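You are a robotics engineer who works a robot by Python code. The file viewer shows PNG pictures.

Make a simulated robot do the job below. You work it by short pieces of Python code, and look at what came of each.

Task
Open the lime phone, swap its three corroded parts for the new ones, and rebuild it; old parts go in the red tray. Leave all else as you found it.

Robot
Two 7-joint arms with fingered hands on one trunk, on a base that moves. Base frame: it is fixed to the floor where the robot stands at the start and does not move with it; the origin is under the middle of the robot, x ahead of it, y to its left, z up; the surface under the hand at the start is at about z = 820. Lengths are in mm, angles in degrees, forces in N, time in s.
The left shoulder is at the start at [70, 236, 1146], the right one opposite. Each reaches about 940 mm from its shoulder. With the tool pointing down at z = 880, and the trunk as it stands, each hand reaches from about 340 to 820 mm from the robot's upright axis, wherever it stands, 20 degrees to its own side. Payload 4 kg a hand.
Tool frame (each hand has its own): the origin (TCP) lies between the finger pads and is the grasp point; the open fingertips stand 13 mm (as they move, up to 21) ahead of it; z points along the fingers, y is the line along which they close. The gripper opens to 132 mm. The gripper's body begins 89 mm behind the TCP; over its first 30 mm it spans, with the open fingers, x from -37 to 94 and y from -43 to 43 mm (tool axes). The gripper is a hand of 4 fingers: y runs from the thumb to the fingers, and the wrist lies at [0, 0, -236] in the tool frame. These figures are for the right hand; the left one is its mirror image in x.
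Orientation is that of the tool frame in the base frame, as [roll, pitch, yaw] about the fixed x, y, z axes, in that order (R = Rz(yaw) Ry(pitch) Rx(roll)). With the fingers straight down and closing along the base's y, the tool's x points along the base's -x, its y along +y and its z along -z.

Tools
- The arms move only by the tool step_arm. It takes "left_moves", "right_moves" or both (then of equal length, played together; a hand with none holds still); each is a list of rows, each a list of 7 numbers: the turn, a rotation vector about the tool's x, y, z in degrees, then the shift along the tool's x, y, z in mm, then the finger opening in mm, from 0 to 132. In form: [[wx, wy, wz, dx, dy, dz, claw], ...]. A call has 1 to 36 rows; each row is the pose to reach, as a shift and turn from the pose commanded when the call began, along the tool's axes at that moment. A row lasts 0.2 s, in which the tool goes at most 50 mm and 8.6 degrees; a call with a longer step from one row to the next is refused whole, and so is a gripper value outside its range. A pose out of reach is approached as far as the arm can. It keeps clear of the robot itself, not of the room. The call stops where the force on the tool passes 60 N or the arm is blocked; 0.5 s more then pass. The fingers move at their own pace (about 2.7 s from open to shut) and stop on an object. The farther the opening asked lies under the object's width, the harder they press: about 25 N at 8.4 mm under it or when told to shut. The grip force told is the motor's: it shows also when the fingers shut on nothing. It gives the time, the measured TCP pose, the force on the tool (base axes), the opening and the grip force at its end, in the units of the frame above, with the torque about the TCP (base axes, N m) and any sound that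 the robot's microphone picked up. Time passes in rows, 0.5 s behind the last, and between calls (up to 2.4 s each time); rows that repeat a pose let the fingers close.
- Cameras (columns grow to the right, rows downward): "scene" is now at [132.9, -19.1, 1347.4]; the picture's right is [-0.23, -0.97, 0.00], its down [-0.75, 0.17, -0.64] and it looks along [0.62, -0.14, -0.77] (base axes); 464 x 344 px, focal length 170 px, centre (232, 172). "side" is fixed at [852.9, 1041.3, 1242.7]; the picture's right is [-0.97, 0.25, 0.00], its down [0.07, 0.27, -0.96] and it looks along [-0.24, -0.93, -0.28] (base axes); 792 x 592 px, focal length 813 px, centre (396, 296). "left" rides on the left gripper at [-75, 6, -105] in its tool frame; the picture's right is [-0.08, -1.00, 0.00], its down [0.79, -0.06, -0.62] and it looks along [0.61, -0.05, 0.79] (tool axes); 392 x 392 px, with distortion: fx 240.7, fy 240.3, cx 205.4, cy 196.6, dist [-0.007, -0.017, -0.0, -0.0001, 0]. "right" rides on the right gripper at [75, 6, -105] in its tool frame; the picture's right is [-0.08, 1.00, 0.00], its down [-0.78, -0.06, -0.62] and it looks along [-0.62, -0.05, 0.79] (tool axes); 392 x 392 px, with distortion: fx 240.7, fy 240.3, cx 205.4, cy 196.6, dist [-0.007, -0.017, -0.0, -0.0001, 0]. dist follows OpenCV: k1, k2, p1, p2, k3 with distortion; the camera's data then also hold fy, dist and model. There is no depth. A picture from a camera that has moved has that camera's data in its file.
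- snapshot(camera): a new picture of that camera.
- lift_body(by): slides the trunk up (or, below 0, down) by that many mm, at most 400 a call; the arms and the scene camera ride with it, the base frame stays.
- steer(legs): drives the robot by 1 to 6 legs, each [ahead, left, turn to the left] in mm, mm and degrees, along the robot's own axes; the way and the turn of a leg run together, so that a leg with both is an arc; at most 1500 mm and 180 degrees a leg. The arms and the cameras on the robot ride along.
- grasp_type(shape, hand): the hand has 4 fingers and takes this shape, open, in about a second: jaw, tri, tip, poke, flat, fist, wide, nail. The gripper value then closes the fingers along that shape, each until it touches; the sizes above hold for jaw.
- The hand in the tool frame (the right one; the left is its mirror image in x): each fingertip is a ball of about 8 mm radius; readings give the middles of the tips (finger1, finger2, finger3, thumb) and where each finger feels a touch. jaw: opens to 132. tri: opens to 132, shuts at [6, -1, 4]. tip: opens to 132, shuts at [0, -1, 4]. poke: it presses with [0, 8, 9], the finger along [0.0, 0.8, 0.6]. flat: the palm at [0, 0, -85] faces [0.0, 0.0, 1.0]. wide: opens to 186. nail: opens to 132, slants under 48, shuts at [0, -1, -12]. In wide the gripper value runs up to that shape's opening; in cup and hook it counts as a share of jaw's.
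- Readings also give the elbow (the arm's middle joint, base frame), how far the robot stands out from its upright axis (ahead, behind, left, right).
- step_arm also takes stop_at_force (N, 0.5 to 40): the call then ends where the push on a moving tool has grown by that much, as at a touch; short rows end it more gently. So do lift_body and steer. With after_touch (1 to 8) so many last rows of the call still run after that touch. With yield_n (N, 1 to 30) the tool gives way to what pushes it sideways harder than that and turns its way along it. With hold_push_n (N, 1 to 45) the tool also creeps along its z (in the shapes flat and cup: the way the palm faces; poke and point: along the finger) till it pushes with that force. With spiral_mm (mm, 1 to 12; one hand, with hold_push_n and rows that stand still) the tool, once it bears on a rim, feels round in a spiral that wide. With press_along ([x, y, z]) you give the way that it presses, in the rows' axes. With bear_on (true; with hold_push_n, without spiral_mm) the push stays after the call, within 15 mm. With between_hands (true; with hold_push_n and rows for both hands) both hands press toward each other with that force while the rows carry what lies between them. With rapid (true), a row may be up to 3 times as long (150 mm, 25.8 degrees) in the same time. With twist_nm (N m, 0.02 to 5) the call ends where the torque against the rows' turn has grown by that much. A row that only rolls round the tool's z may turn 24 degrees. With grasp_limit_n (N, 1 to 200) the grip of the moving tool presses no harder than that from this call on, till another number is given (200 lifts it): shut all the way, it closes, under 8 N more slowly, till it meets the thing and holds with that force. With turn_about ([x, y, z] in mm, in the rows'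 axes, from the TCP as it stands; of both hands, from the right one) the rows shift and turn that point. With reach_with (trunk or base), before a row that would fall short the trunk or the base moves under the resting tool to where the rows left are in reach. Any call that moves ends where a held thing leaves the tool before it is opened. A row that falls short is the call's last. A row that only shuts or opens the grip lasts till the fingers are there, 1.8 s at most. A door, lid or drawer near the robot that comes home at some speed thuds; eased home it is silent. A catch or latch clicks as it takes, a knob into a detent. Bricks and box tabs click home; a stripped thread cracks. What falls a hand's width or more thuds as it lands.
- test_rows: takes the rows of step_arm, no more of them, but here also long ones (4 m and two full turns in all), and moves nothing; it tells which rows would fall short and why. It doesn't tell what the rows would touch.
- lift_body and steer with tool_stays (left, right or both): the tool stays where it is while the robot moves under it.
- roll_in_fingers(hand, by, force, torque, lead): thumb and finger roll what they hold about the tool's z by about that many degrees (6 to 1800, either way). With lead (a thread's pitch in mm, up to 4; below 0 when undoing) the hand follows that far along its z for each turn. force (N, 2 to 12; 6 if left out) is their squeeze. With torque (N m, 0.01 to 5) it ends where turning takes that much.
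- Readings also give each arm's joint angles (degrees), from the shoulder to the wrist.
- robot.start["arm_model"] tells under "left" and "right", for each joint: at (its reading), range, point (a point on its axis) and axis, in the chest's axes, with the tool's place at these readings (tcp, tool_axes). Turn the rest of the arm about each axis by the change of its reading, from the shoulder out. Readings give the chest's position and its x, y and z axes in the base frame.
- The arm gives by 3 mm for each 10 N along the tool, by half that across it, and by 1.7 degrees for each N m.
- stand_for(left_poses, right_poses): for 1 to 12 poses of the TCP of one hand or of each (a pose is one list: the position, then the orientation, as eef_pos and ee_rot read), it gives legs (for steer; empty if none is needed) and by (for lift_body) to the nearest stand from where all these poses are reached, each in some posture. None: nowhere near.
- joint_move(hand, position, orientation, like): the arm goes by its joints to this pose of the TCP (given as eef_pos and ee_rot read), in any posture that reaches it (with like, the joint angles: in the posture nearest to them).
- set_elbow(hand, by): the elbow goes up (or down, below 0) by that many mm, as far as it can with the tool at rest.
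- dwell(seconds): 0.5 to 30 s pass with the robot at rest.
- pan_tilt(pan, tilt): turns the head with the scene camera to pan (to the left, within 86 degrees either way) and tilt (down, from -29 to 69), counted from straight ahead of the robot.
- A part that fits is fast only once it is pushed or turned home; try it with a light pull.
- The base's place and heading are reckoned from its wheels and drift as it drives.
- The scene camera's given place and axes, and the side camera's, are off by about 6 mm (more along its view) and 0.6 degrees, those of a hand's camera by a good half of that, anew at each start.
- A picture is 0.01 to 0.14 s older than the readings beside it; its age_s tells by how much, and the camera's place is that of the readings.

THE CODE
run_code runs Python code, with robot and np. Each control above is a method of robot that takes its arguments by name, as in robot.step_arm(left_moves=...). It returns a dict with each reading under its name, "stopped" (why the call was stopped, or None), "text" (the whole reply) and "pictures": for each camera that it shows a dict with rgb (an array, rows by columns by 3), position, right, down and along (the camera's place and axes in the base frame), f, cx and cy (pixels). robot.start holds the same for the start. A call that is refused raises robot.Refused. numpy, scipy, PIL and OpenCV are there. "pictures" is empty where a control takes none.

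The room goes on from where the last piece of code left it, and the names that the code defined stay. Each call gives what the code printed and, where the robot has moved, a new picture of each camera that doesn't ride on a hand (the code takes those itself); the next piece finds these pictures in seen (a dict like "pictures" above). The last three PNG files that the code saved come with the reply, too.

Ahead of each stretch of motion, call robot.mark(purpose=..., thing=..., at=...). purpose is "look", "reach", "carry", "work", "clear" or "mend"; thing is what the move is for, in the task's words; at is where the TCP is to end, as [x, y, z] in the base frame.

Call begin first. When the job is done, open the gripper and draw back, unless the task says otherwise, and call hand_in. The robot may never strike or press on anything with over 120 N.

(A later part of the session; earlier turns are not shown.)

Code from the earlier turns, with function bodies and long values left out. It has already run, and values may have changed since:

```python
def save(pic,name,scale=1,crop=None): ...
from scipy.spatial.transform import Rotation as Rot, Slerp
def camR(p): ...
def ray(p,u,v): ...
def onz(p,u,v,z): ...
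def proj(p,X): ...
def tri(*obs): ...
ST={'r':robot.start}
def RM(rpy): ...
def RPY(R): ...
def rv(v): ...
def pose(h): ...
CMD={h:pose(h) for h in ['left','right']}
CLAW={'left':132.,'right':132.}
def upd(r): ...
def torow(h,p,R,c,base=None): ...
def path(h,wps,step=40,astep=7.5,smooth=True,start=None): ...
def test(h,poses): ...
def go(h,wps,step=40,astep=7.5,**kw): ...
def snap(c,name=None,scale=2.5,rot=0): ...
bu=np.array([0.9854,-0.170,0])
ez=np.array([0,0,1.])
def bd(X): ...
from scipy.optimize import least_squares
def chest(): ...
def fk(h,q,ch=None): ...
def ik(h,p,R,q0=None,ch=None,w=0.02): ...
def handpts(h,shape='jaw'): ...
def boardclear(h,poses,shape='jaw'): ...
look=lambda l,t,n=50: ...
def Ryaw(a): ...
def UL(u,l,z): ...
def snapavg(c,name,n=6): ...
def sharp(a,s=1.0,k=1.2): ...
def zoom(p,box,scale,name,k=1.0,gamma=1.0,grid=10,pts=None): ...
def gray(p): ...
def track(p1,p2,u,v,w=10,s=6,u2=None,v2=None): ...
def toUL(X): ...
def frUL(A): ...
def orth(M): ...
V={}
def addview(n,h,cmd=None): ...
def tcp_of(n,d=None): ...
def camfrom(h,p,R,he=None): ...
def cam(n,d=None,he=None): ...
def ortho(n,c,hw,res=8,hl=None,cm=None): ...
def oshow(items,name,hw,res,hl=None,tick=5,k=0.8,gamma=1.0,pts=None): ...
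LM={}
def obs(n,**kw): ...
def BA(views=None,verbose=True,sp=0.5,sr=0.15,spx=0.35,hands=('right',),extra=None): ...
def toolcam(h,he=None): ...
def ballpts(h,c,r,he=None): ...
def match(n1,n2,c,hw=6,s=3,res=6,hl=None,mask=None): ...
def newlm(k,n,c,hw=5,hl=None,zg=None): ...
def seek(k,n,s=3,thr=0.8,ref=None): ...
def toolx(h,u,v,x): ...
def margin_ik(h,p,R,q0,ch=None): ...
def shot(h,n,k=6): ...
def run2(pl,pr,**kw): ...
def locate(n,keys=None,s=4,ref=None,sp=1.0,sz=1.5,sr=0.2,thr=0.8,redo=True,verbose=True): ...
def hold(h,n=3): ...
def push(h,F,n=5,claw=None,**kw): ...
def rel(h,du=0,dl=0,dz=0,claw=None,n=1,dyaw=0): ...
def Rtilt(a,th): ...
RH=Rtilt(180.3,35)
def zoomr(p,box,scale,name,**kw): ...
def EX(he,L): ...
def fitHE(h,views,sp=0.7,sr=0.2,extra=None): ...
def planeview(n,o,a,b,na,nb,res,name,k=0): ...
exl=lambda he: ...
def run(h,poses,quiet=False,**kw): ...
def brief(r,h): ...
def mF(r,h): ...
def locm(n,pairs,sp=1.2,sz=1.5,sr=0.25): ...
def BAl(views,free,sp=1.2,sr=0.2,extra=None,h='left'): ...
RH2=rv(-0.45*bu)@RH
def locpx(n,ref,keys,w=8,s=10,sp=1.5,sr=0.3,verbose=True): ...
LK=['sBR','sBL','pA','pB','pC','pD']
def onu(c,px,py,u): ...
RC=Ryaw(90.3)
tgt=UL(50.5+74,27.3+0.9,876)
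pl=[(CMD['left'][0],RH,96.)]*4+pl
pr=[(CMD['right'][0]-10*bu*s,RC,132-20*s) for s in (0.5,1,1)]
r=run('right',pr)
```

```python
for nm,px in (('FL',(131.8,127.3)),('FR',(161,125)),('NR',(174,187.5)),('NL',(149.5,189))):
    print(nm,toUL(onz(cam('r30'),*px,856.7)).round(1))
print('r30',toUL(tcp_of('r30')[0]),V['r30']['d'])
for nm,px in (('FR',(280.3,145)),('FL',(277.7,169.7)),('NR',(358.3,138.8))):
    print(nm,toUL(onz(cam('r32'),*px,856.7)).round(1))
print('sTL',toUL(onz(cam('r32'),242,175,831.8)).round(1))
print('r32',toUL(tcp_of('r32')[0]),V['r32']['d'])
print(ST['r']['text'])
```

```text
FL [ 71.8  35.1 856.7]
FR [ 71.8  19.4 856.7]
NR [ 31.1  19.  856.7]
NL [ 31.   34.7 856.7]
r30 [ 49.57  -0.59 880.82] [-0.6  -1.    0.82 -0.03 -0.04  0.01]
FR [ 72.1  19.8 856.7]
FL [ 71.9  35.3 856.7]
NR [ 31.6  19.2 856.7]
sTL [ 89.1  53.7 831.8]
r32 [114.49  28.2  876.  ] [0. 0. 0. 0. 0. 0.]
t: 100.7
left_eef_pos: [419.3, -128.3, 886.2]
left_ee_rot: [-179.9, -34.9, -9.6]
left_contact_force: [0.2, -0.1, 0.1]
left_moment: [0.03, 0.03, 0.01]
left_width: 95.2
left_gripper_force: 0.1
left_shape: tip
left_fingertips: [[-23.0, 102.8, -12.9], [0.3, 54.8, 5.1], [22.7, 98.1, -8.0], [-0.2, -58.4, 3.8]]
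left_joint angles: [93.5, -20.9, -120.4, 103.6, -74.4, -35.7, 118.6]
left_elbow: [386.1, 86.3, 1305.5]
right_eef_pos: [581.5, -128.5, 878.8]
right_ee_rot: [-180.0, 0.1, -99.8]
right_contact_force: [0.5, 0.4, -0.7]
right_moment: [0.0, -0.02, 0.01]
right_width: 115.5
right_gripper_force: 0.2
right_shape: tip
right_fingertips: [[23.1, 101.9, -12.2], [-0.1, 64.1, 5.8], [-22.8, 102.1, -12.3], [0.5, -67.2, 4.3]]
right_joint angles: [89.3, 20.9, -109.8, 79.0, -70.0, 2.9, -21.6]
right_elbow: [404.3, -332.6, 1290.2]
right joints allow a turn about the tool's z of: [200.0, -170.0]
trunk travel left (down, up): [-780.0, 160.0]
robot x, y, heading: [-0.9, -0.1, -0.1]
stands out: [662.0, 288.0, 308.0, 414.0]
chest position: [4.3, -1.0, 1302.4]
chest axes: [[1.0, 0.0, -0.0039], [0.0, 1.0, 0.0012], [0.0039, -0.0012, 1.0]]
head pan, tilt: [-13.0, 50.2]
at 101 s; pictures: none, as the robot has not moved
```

```python
robot.mark(purpose='reach',thing='lime phone (hold it down through the camera window)',at=UL(114.5,27.4,866).tolist())
ps=rel('right',dl=-0.8,dz=-4,n=1)
p=ps[-1][0]
ps+=[(p-ez*1.5*(i+1),CMD['right'][1],112) for i in range(6)]
keep=(p.copy(),CMD['right'][1].copy())
r=run('right',ps,stop_at_force=4)
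print(r['text'])
shot('right','r33'); zoom('r33',(230,80,392,220),6,'a',gamma=0.8)
shot('left','l18'); zoomr('l18',(0,0,392,392),3,'b',gamma=0.8,grid=20)
```

```text
right t 102.3 stop None UL [114.5  26.6 867. ] cmd [114.5  27.4 863. ] rot [179.9, 0.1, -99.8] F [0.7, 1.0, 1.4] w 112.2 g 0.0
    right_touch: [-, [0.1, 64.8, 12.5], -, -]
t: 102.3
left_eef_pos: [419.1, -128.3, 886.3]
left_ee_rot: [-179.9, -34.9, -9.6]
left_contact_force: [1.4, 0.5, 0.1]
left_moment: [0.05, 0.01, -0.04]
left_width: 95.2
left_gripper_force: 0.1
left_shape: tip
left_fingertips: [[-23.0, 102.8, -12.9], [0.3, 54.8, 5.1], [22.7, 98.1, -8.0], [-0.2, -58.4, 3.8]]
left_joint angles: [93.5, -20.9, -120.4, 103.6, -74.4, -35.7, 118.6]
left_elbow: [386.1, 86.3, 1305.5]
right_eef_pos: [582.4, -128.8, 867.0]
right_ee_rot: [179.9, 0.1, -99.8]
right_contact_force: [0.7, 1.0, 1.4]
right_moment: [0.01, 0.11, -0.05]
right_width: 112.2
right_gripper_force: 0.0
right_shape: tip
right_fingertips: [[22.9, 103.2, -12.9], [0.1, 64.3, 4.8], [-23.6, 100.6, -12.0], [-0.1, -66.2, 4.3]]
right_touch: [-, [0.1, 64.8, 12.5], -, -]
right_joint angles: [88.2, 20.5, -110.2, 77.8, -69.1, 2.6, -22.3]
right_elbow: [404.3, -330.4, 1281.5]
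right joints allow a turn about the tool's z of: [200.0, -170.0]
trunk travel left (down, up): [-780.0, 160.0]
robot x, y, heading: [-0.9, -0.1, -0.1]
stands out: [661.0, 288.0, 308.0, 412.0]
chest position: [4.0, -1.0, 1302.5]
chest axes: [[1.0, 0.0, -0.0037], [0.0, 1.0, 0.0011], [0.0037, -0.0011, 1.0]]
head pan, tilt: [-13.0, 50.2]
at 102 s; pictures: scene, side, a.png, b.png
```

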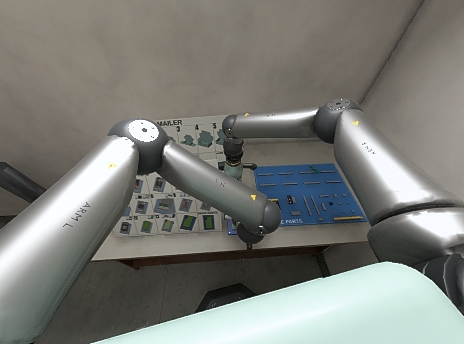

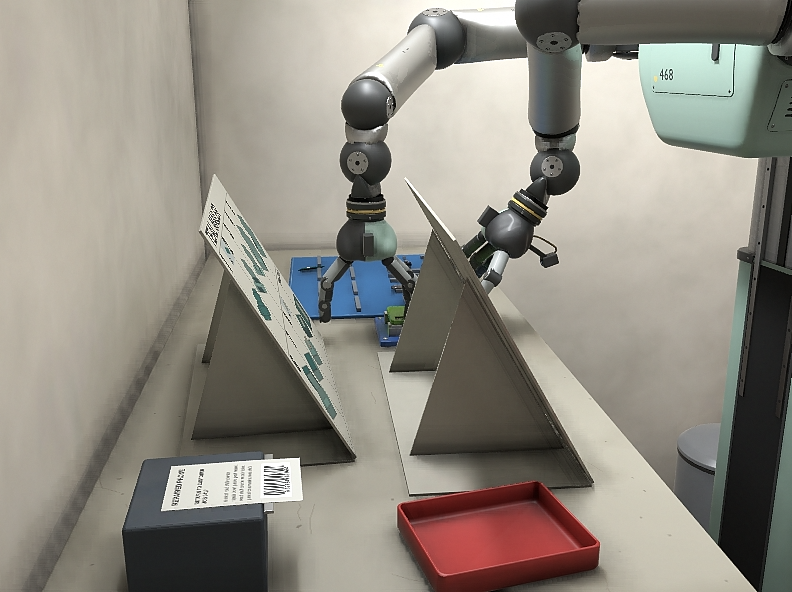

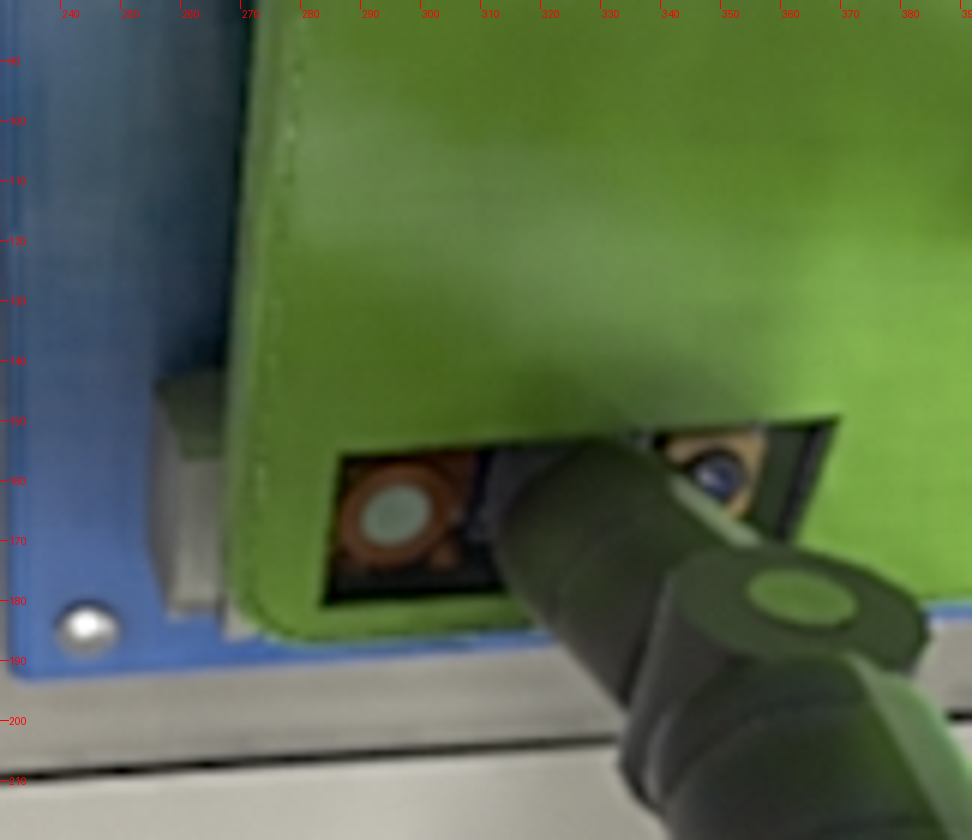

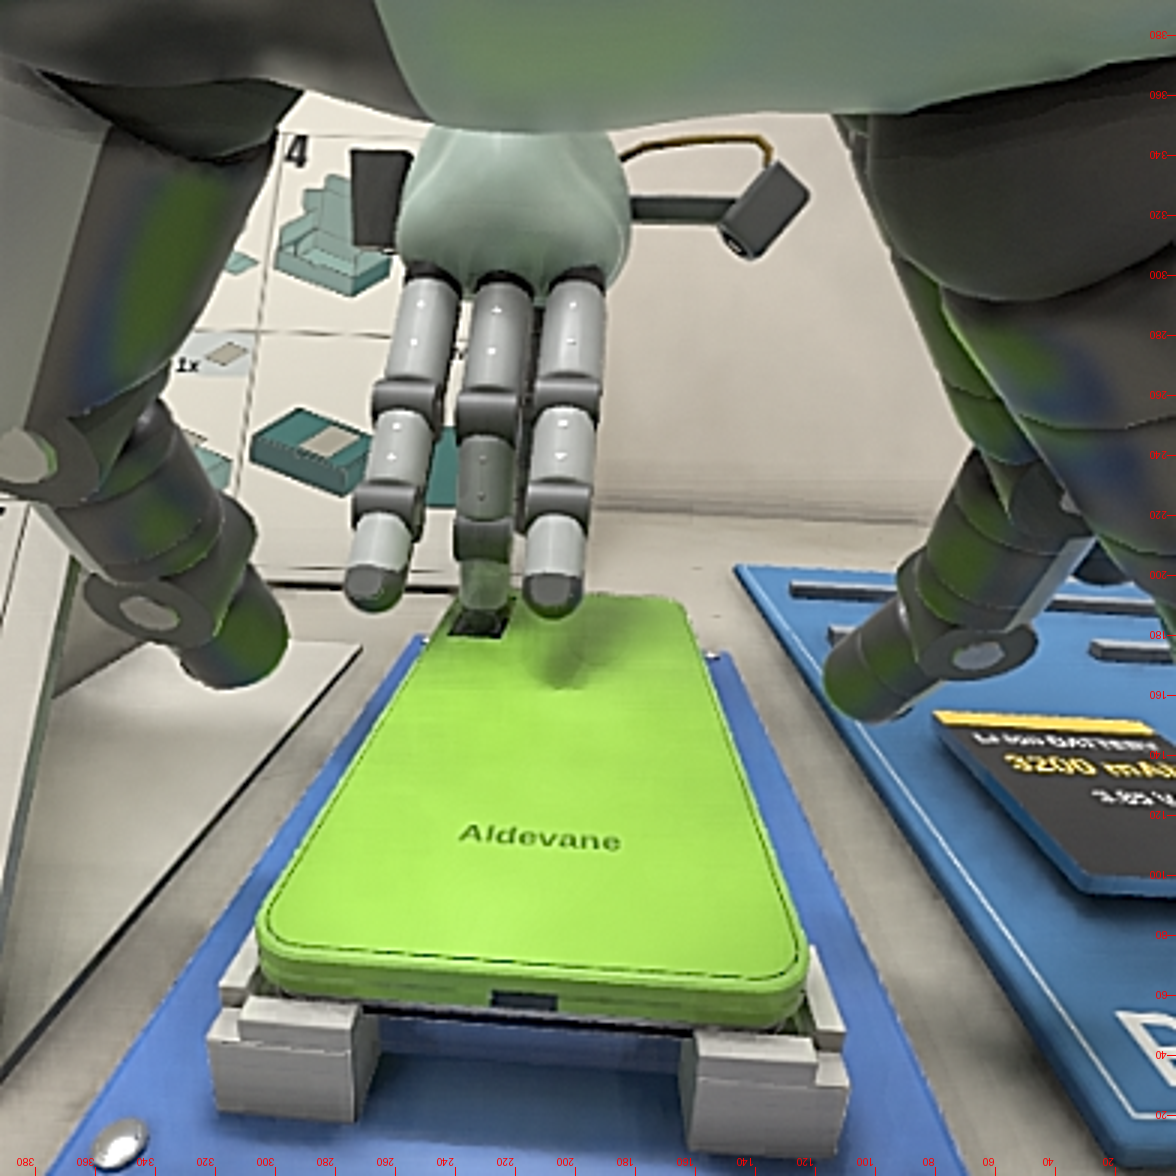

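```python
robot.mark(purpose='work',thing='lime phone (hold it down)',at=UL(114.5,27.4,860).tolist())
r=push('right',22,n=6,bear_on=True)
print(r['right_fingertips'],r['right_moment'],r.get('right_mean force'))
shot('right','r34'); zoom('r34',(0,0,392,392),3,'a',gamma=0.8,grid=20)
shot('left','l19'); zoomr('l19',(170,150,280,240),9,'b',gamma=0.8,grid=20)
```

```text
right t 104.0 stop None UL [113.1  26.1 860.4] cmd [114.5  27.4 854.5] rot [178.1, 0.4, -99.7] F [2.0, -0.8, 19.6] w 112.2 g 0.0
    left_mean force: [-0.14, -0.19, 0.1] | right_mean force: [3.0, -1.12, 15.84] | right_still pressing with: 22 | right_touch: [-, [-0.4, 66.2, 9.2], -, -]
[[22.7, 101.9, -11.6], [-0.7, 66.6, 3.6], [-23.6, 100.6, -12.0], [-0.1, -66.2, 4.3]] [0.18, 1.28, 0.03] [3.0, -1.12, 15.84]
at 104 s; pictures: scene, side, a.png, b.png
```

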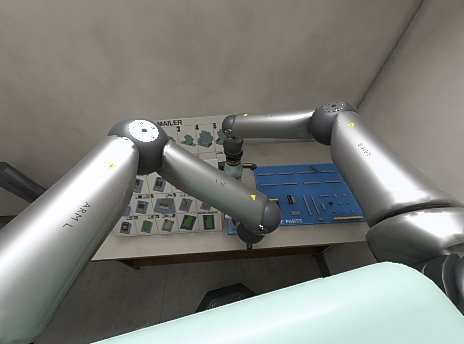

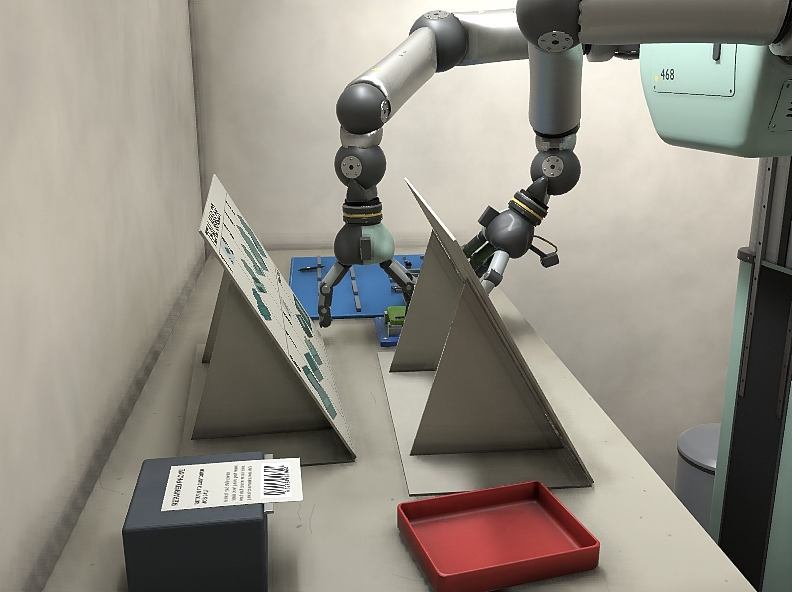

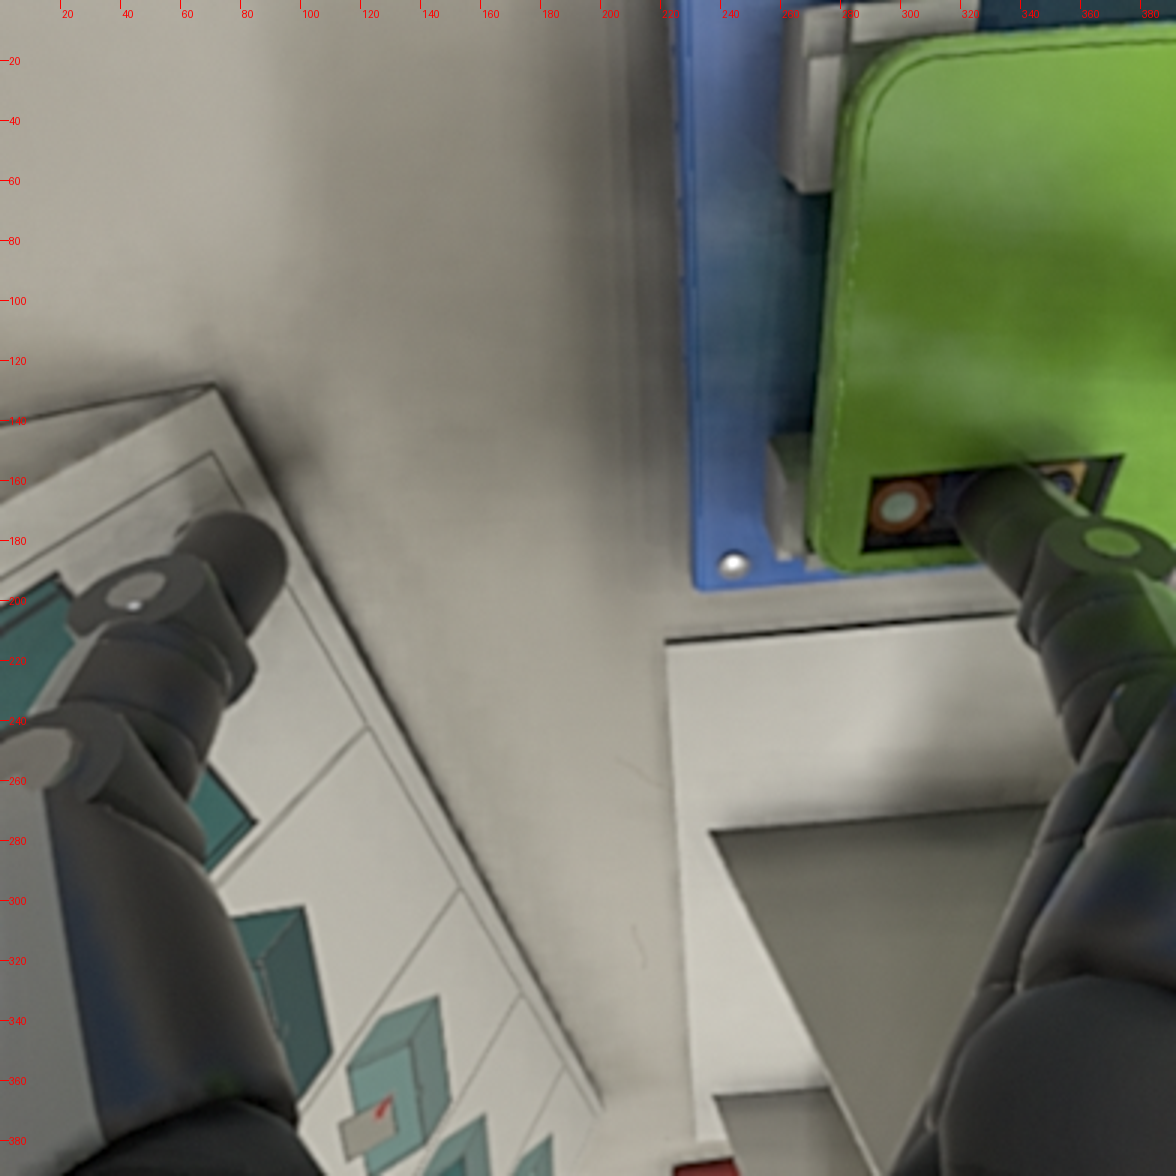

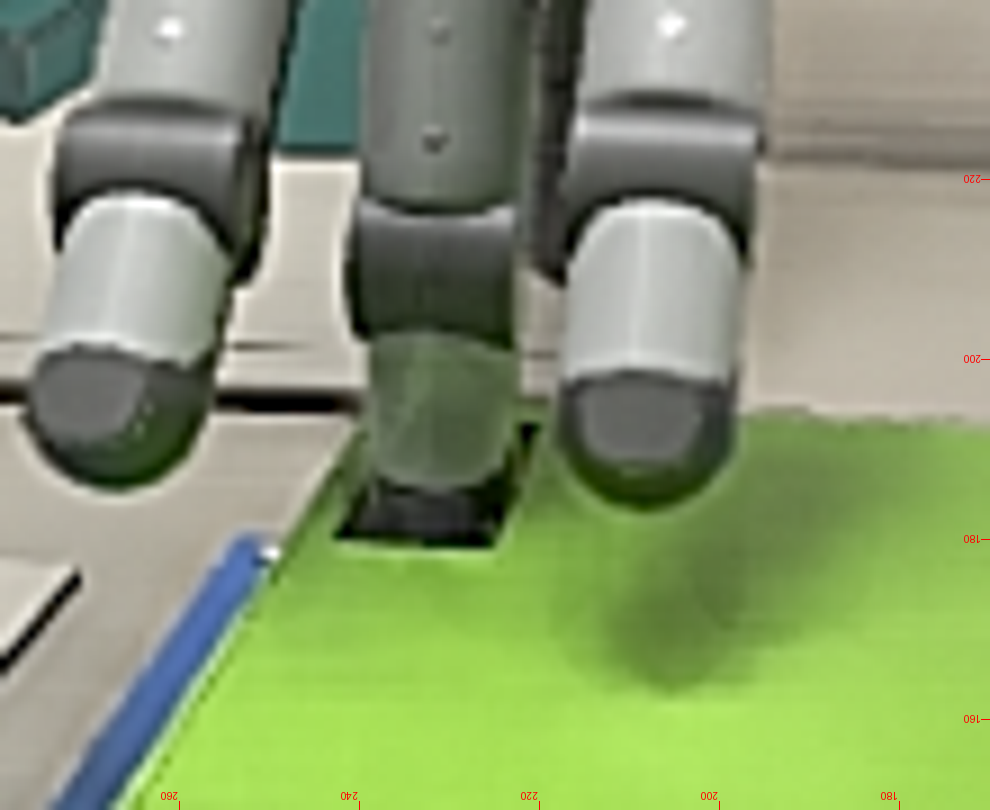

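```python
print(LK,{k:LM[k] for k in LK})
locpx('l19','l9',LK)
print(toUL(V['l19']['read'][0]))
for n in ['l9','l10','l11','l12','l13','l14','l15','l16','l17']:
    if n in V: print(n,toUL(tcp_of(n)[0]).round(1),toUL(V[n]['cmd'][0]).round(1),toUL(V[n]['read'][0]).round(1) if 'read' in V[n] else None)
pts=proj(cam('l19'),frUL(np.array([[-8,38.7,855.6],[-8,-38,855.6],[-8,38.7,852.1],[-8,-38,852.1],[-60,38.7,855.6],[-60,-38,855.6],[-85,0,855.6],[-85,0,852.1],[31,19.4,856.7],[31,35.1,856.7]])))
zoomr('l19',(100,20,340,220),5,'a',gamma=0.8,grid=20,pts=pts)
```

```text
['sBR', 'sBL', 'pA', 'pB', 'pC', 'pD'] {'sBR': array([-95.57, -53.15, 831.82]), 'sBL': array([-96.29,  52.08, 831.83]), 'pA': array([-89.69, -42.48, 845.16]), 'pB': array([-88.95, -23.02, 847.85]), 'pC': array([-89.65,  22.37, 848.53]), 'pD': array([-90.65,  41.22, 845.34])}
l19 UL [-44.93  -0.58 886.03] cmd [-45.   0. 885.] drot [0.51 0.11 0.07] {'sBL': 0.5, 'pA': 0.2, 'pB': 0.2, 'pC': 0.3, 'pD': 1.5}
[-46.75  -1.37 886.7 ]
l9 [-43.2  -0.5 855.3] [-44.6  -1.7 853.8] [-44.1  -0.4 856.5]
l10 [-43.5  -0.9 854.4] [-44.6  -1.5 852.9] [-43.1  -2.  855.3]
l11 [-43.1  -0.6 852.5] [-44.6  -1.5 851.1] [-44.8  -1.1 853. ]
l12 [-42.2  -0.1 853.1] [-44.2  -1.1 854.9] [-44.2  -1.1 854.9]
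l13 [-42.1  -0.  852.9] [-44.2  -1.1 854.9] [-44.2  -1.1 854.9]
l14 [-42.4  -0.5 853.2] [-42.1  -0.  852.9] [-44.4  -1.4 855. ]
l15 [-42.4  -0.5 853.2] [-42.1  -0.  852.9] [-44.4  -1.4 855. ]
l16 [-75.   0. 903.] [-75.   0. 903.] [-77.4  -0.8 904.9]
l17 [-45.   0. 885.] [-45.   0. 885.] [-46.5  -0.7 886.2]
at 104 s; pictures: a.png
```

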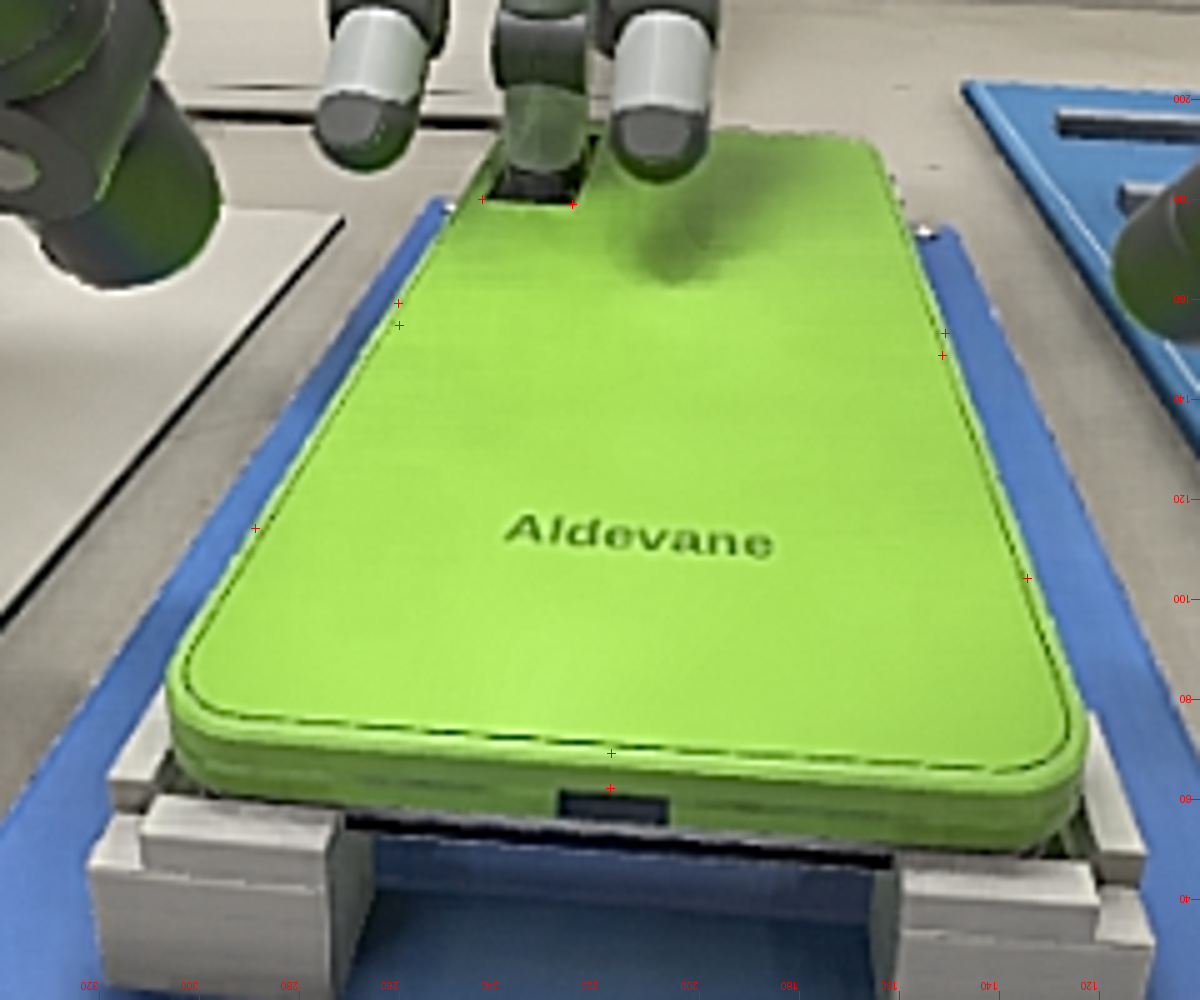

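```python
print(Rot.from_matrix(RH2@RH.T).as_rotvec(degrees=True))
RH3=rv(-1.0*bu)@RH
tgt=UL(-10.6,0.5,858.3)
robot.mark(purpose='reach',thing='back cover of the lime phone',at=tgt.tolist())
r=go('left',[(UL(-18,0.5,868),RH3,90),(tgt,RH3,88)],step=12,stop_at_force=None) if False else go('left',[(UL(-18,0.5,868),RH3,90),(tgt,RH3,88)],step=12)
brief(r,'right'); print(r['left_fingertips'],r['right_fingertips'])
shot('left','l20'); zoomr('l20',(0,0,392,392),3,'a',gamma=0.8,grid=20)
```

```text
[-0.44  0.08 -0.  ]
left t 105.5 stop None UL [-12.2  -0.9 859.4] cmd [-10.6   0.5 858.3] rot [179.1, -34.9, -8.9] F [-1.0, -0.1, 0.5] w 88.5 g 0.1
    right_still pressing with: 22 | right_touch: [-, [0.8, 64.6, 8.9], -, -]
right t 105.5 stop None UL [112.1  26.7 861.5] cmd [114.5  27.4 854.5] rot [177.8, 0.3, -99.7] F [0.7, -1.2, 22.2] w 112.1 g 0.1
    right_still pressing with: 22 | right_touch: [-, [0.8, 64.6, 8.9], -, -]
[[-23.4, 101.0, -9.9], [0.8, 51.6, 6.1], [22.7, 98.1, -8.0], [-0.3, -53.7, 4.7]] [[22.7, 101.9, -11.6], [0.0, 64.6, 5.6], [-23.6, 100.6, -12.0], [-0.1, -66.2, 4.3]]
at 106 s; pictures: scene, side, a.png
```

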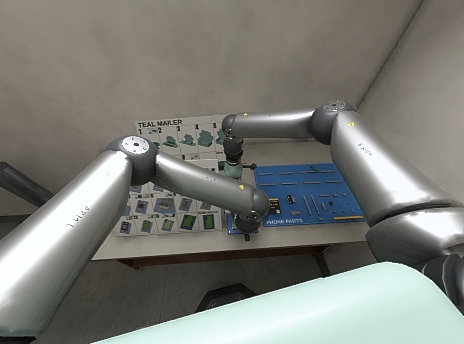

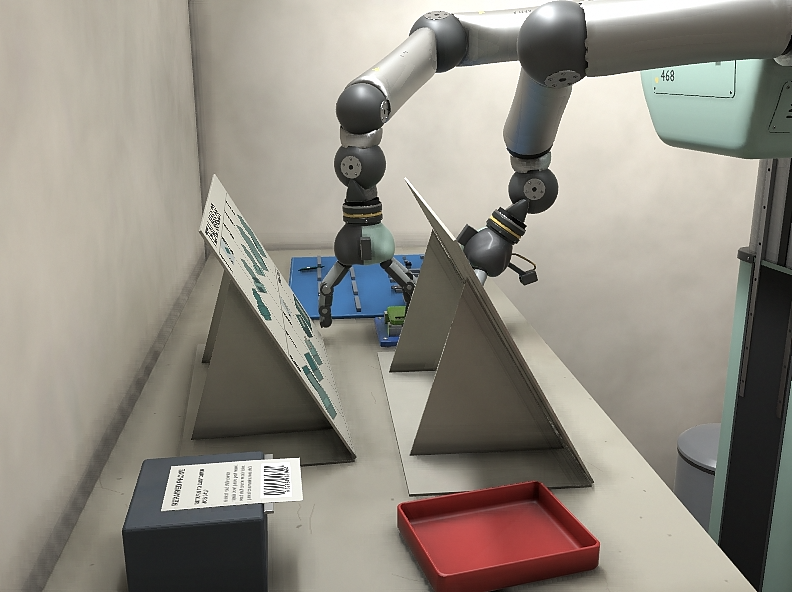

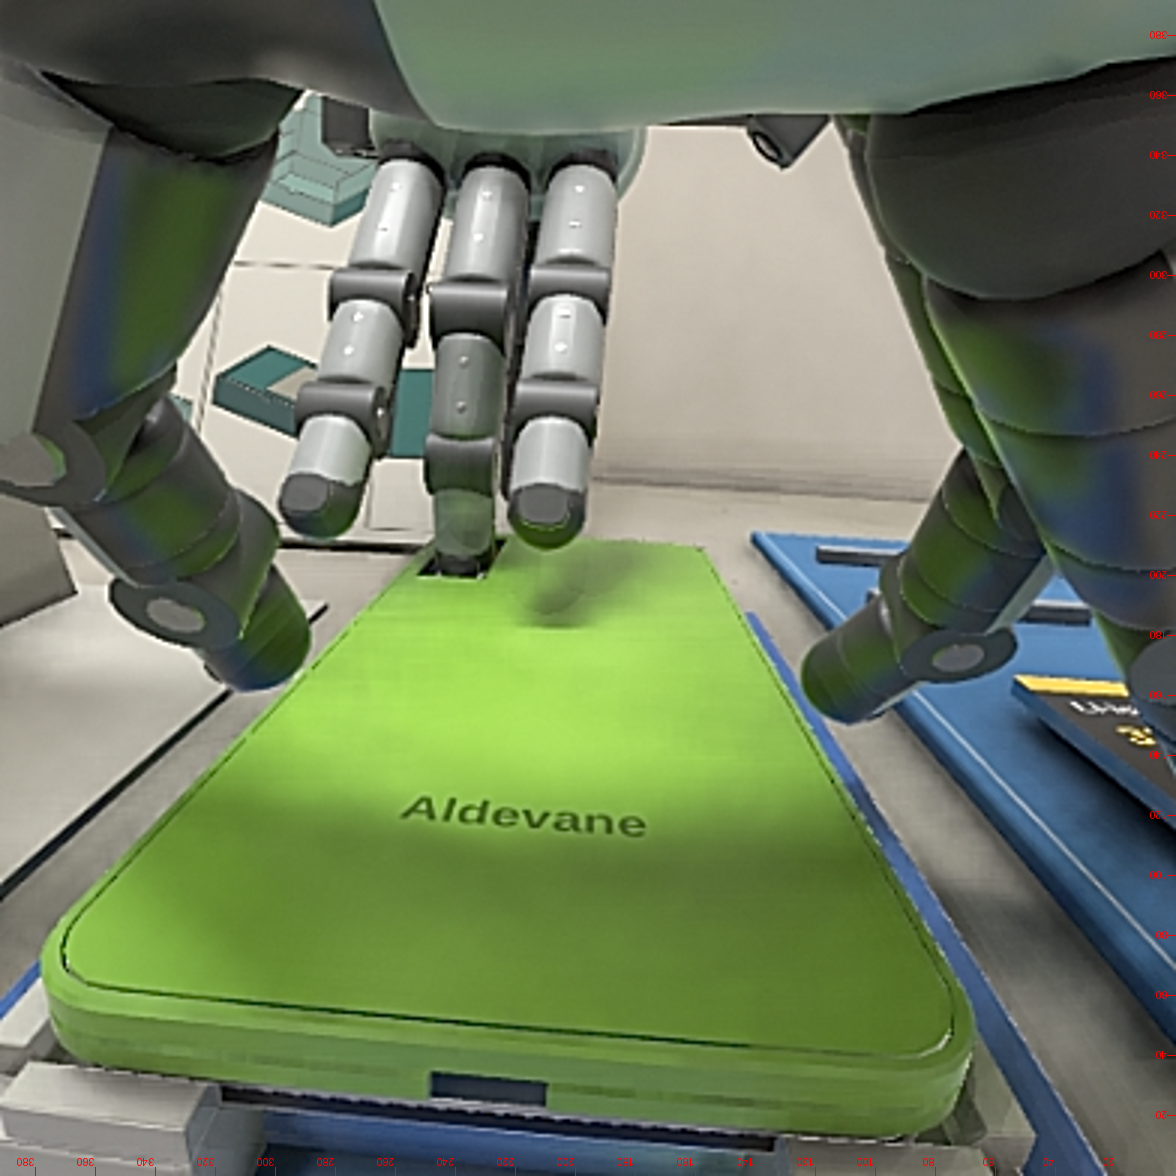

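```python
zoomr('l20',(250,0,392,110),8,'a',gamma=0.7,grid=10)
zoomr('l20',(50,0,200,110),8,'b',gamma=0.7,grid=10)
pts=proj(cam('l20'),frUL(np.array([[-8,38.7,855.6],[-8,-38,855.6],[-60,38.7,855.6],[-60,-38,855.6],[-85,0,855.6],[-85,0,852.1],[31,19.4,856.7],[31,35.1,856.7],LM['pA'],LM['pB'],LM['pC'],LM['pD']])))
pts=np.r_[pts,ballpts('left',[0,51,5],8),ballpts('left',[0,-53,4],8)]
zoomr('l20',(50,0,392,230),4,'c',gamma=0.8,grid=20,pts=pts)
```

```text
at 106 s; pictures: a.png, b.png, c.png
```

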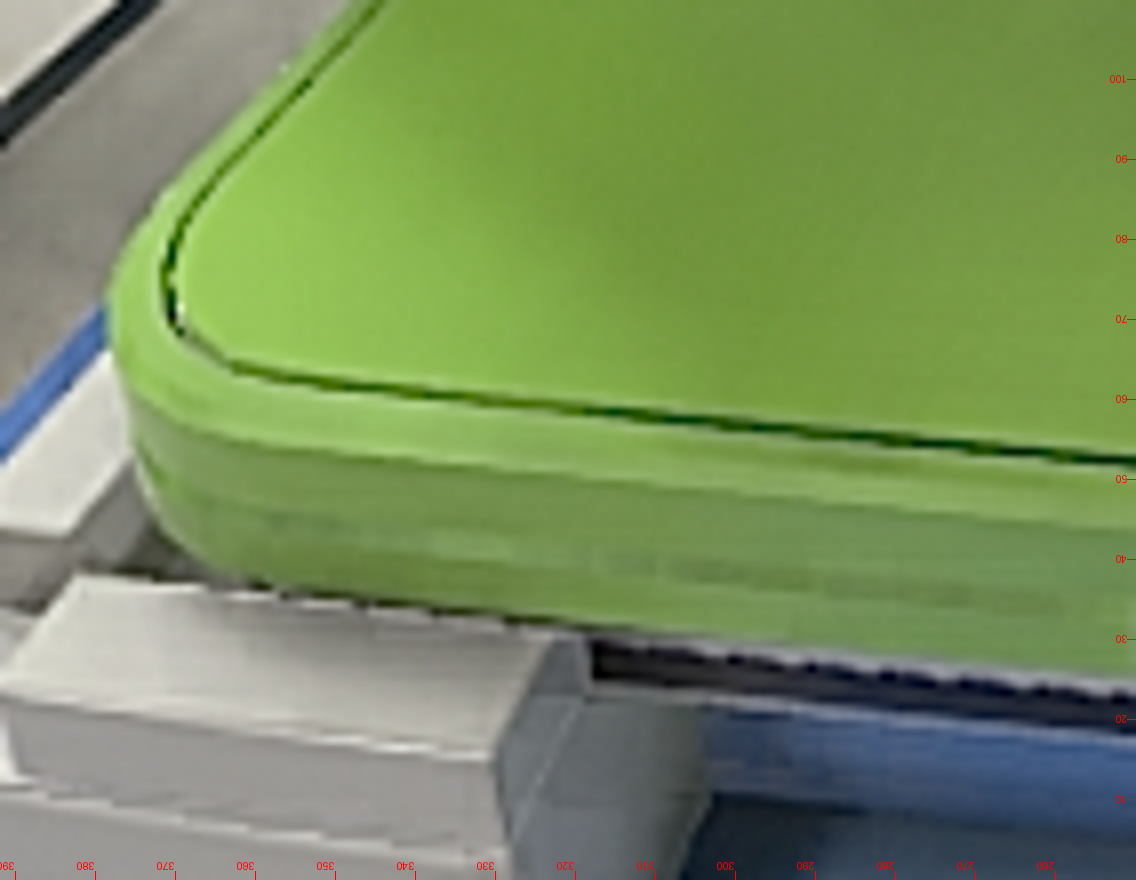

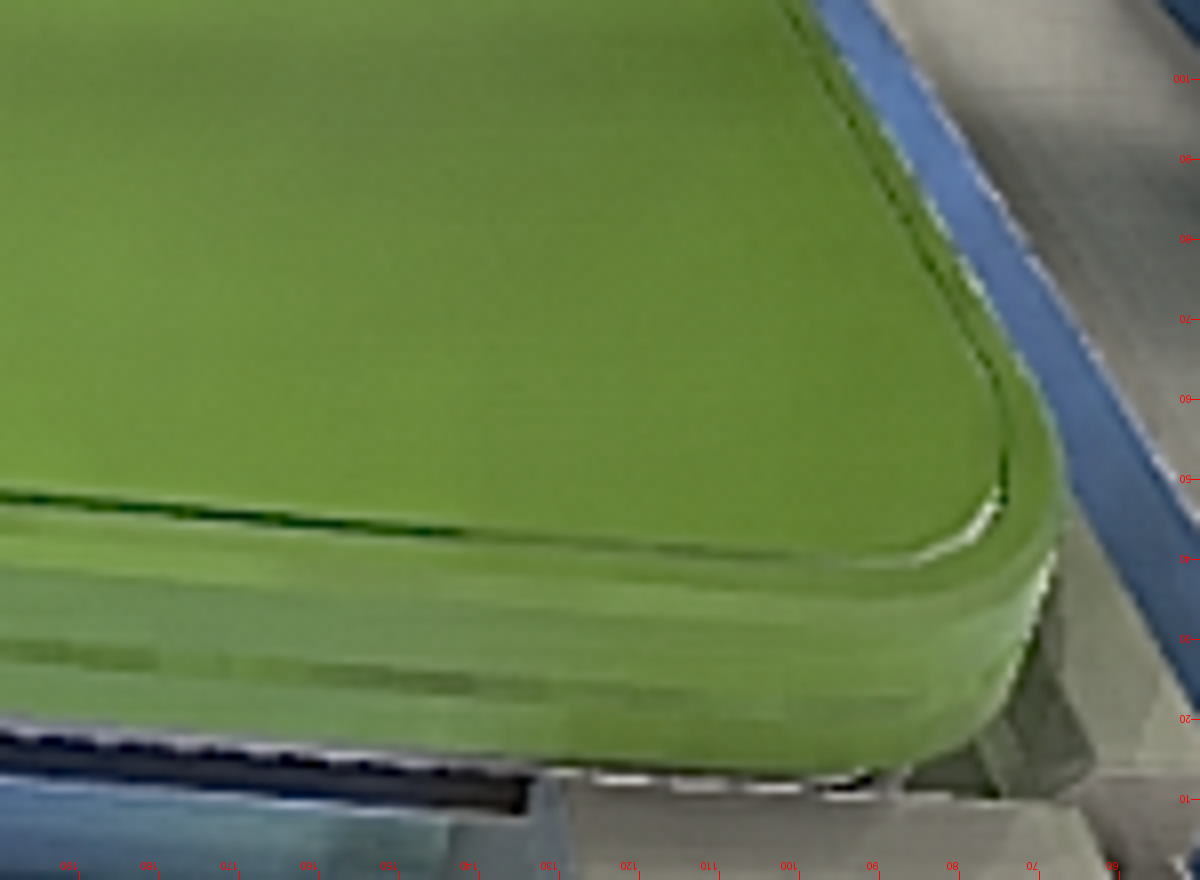

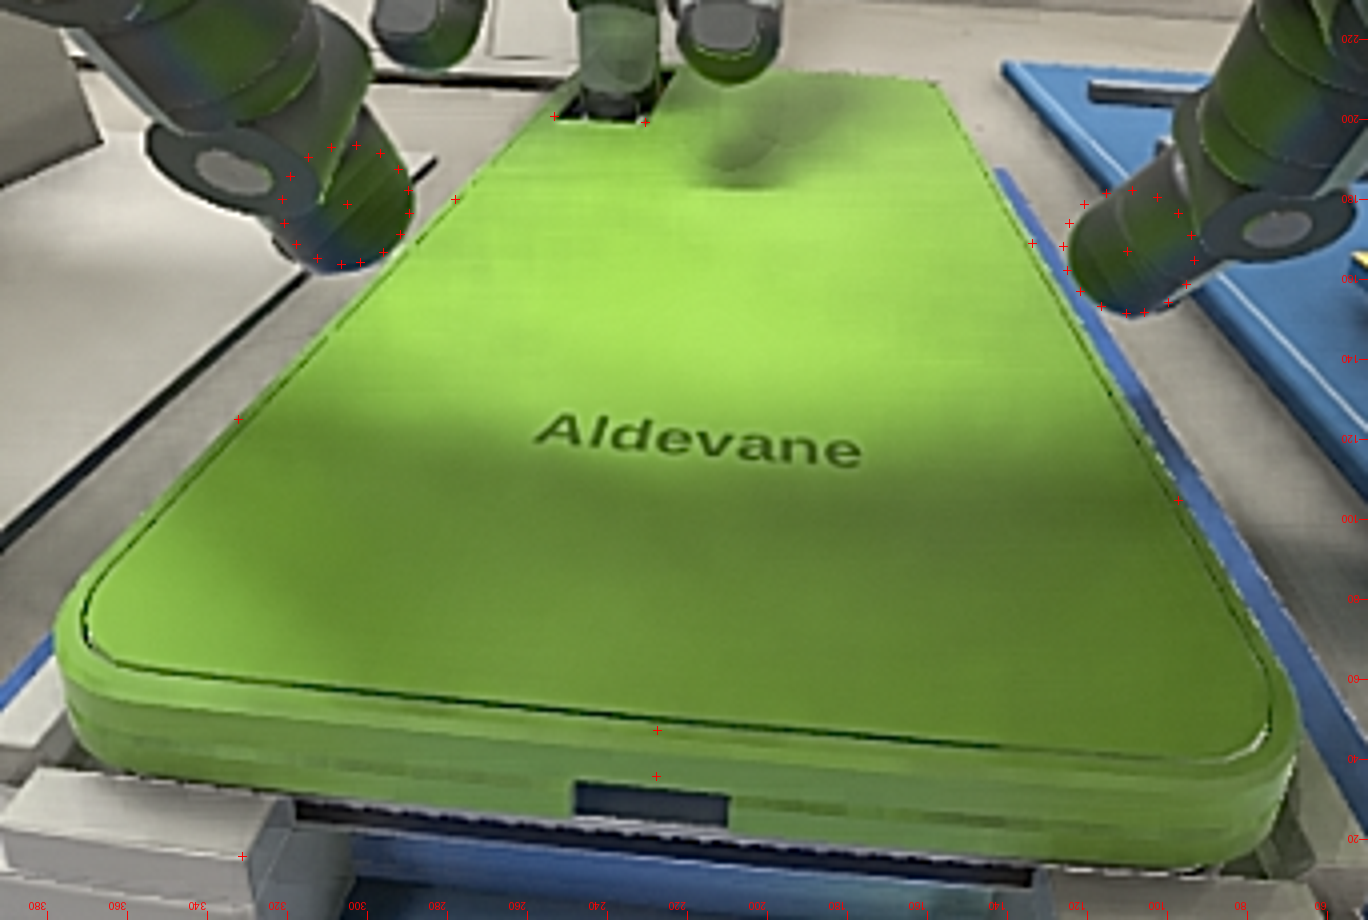

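```python
def locw(n,pairs,sp=1.5,sz=1.5,sr=0.3,d0=None,verbose=True):
    """pairs: (px,py),(u,l,z)"""
    O=np.array([a for a,b in pairs],float); W=frUL(np.array([b for a,b in pairs],float)); d0=np.zeros(6) if d0 is None else np.array(d0,float)
    f=lambda d: np.r_[(d-d0)[:2]/sp,(d-d0)[2]/sz,(d-d0)[3:]/sr,(proj(cam(n,d),W)-O).ravel()/0.4]
    V[n]['d']=least_squares(f,d0,loss='soft_l1',f_scale=1.5).x
    if verbose: print(n,'UL',toUL(tcp_of(n)[0]),'cmd',toUL(V[n]['cmd'][0]),'drot',V[n]['d'][3:],'res',np.hypot(*(proj(cam(n),W)-O).T).round(1))
    return toUL(tcp_of(n)[0])
def rpx(box,s,X,Y): return (box[2]-X/s,box[3]-Y/s)
b19=(100,20,340,220); b20=(50,0,392,230)
usbL=onu(cam('l19'),*rpx(b19,5,559,791),-85); usbR=onu(cam('l19'),*rpx(b19,5,669,797),-85); print(usbL,usbR)
wl=toUL(onz(cam('l19'),*rpx(b19,5,483,202),856.7)); wr=toUL(onz(cam('l19'),*rpx(b19,5,574,206),856.7)); print(wl,wr)
locw('l20',[(rpx(b20,4,574,782),usbL),(rpx(b20,4,729,797),usbR),(rpx(b20,4,558,121),(31,35.1,856.7)),(rpx(b20,4,642,124),(31,19.4,856.7)),((330,15.3),LM['pC'])],d0=[0,-0.5,1,0.5,0.1,0.07])
p,R=tcp_of('l20')
print('finger',toUL(p+R@[0,51,5]),'thumb',toUL(p+R@[0,-53,4]))
pts=proj(cam('l20'),frUL(np.array([[-8,38.7,855.6],[-8,-38,855.6],[-60,38.7,855.6],[-60,-38,855.6],[-85,0,855.6],[-85,20,855.6],[-85,-20,855.6],[-85,20,852.1],[-85,-20,852.1],[-85,0,852.1],[31,19.4,856.7],[31,35.1,856.7],LM['pC']])))
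zoomr('l20',(50,0,392,230),4,'c',gamma=0.8,grid=20,pts=pts)
```

```text
[-85.     4.17 851.43] [-85.    -4.68 851.66]
[ 29.93  34.74 856.7 ] [ 30.23  19.09 856.7 ]
l20 UL [-11.52   0.2  859.39] cmd [-10.6   0.5 858.3] drot [0.46 0.36 0.23] res [1.2 0.6 0.7 0.9 0.3]
finger [ -8.26 -50.83 855.96] thumb [ -9.69  53.16 855.38]
at 106 s; pictures: c.png
```

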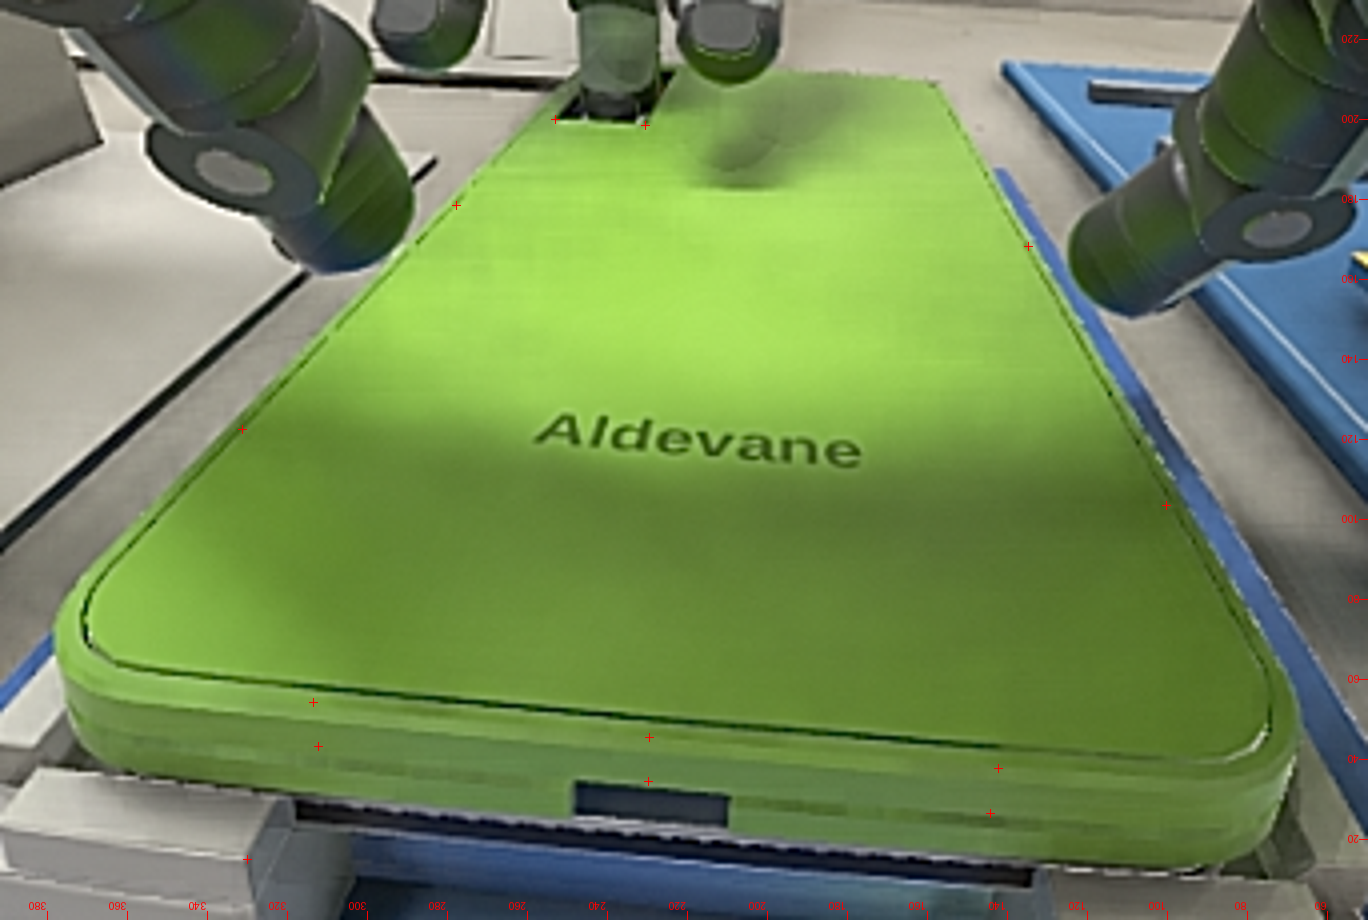

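```python
robot.mark(purpose='work',thing='back cover (pinch its rim)',at=UL(-10.6,0.5,858.0).tolist())
r=run('left',rel('left',dz=-0.3,claw=60,n=1)+[(CMD['left'][0]-0.3*ez,RH3,60)]*3,grasp_limit_n=10)
print(r['left_fingertips'],r['left_moment'],r['right_contact_force'],r['right_gripper_force'])
shot('left','l21'); 
pts=np.r_[ballpts('left',r['left_fingertips'][1],8),ballpts('left',r['left_fingertips'][3],8)]
zoomr('l21',(50,0,392,230),4,'a',gamma=0.8,grid=20,pts=pts)
```

```text
left t 107.2 stop None UL [-12.3  -1.2 859.5] cmd [-10.6   0.5 858. ] rot [179.1, -34.9, -9.0] F [-0.3, -1.8, 0.1] w 71.9 g 9.4
    left_mean force: [-0.03, -1.48, 0.0] | left_touch: [-, [0.2, 37.7, 4.8], -, [-0.3, -39.1, 3.7]] | right_mean force: [0.28, -0.62, 22.23] | right_still pressing with: 22 | right_touch: [-, [-0.2, 64.5, 9.8], -, -]
[[-23.3, 85.0, 1.9], [-0.3, 44.1, 5.2], [23.2, 87.1, 0.1], [0.3, -45.8, 3.6]] [-0.01, -0.04, -0.02] [-0.4, -0.4, 22.0] 0.1
at 107 s; pictures: scene, side, a.png
```

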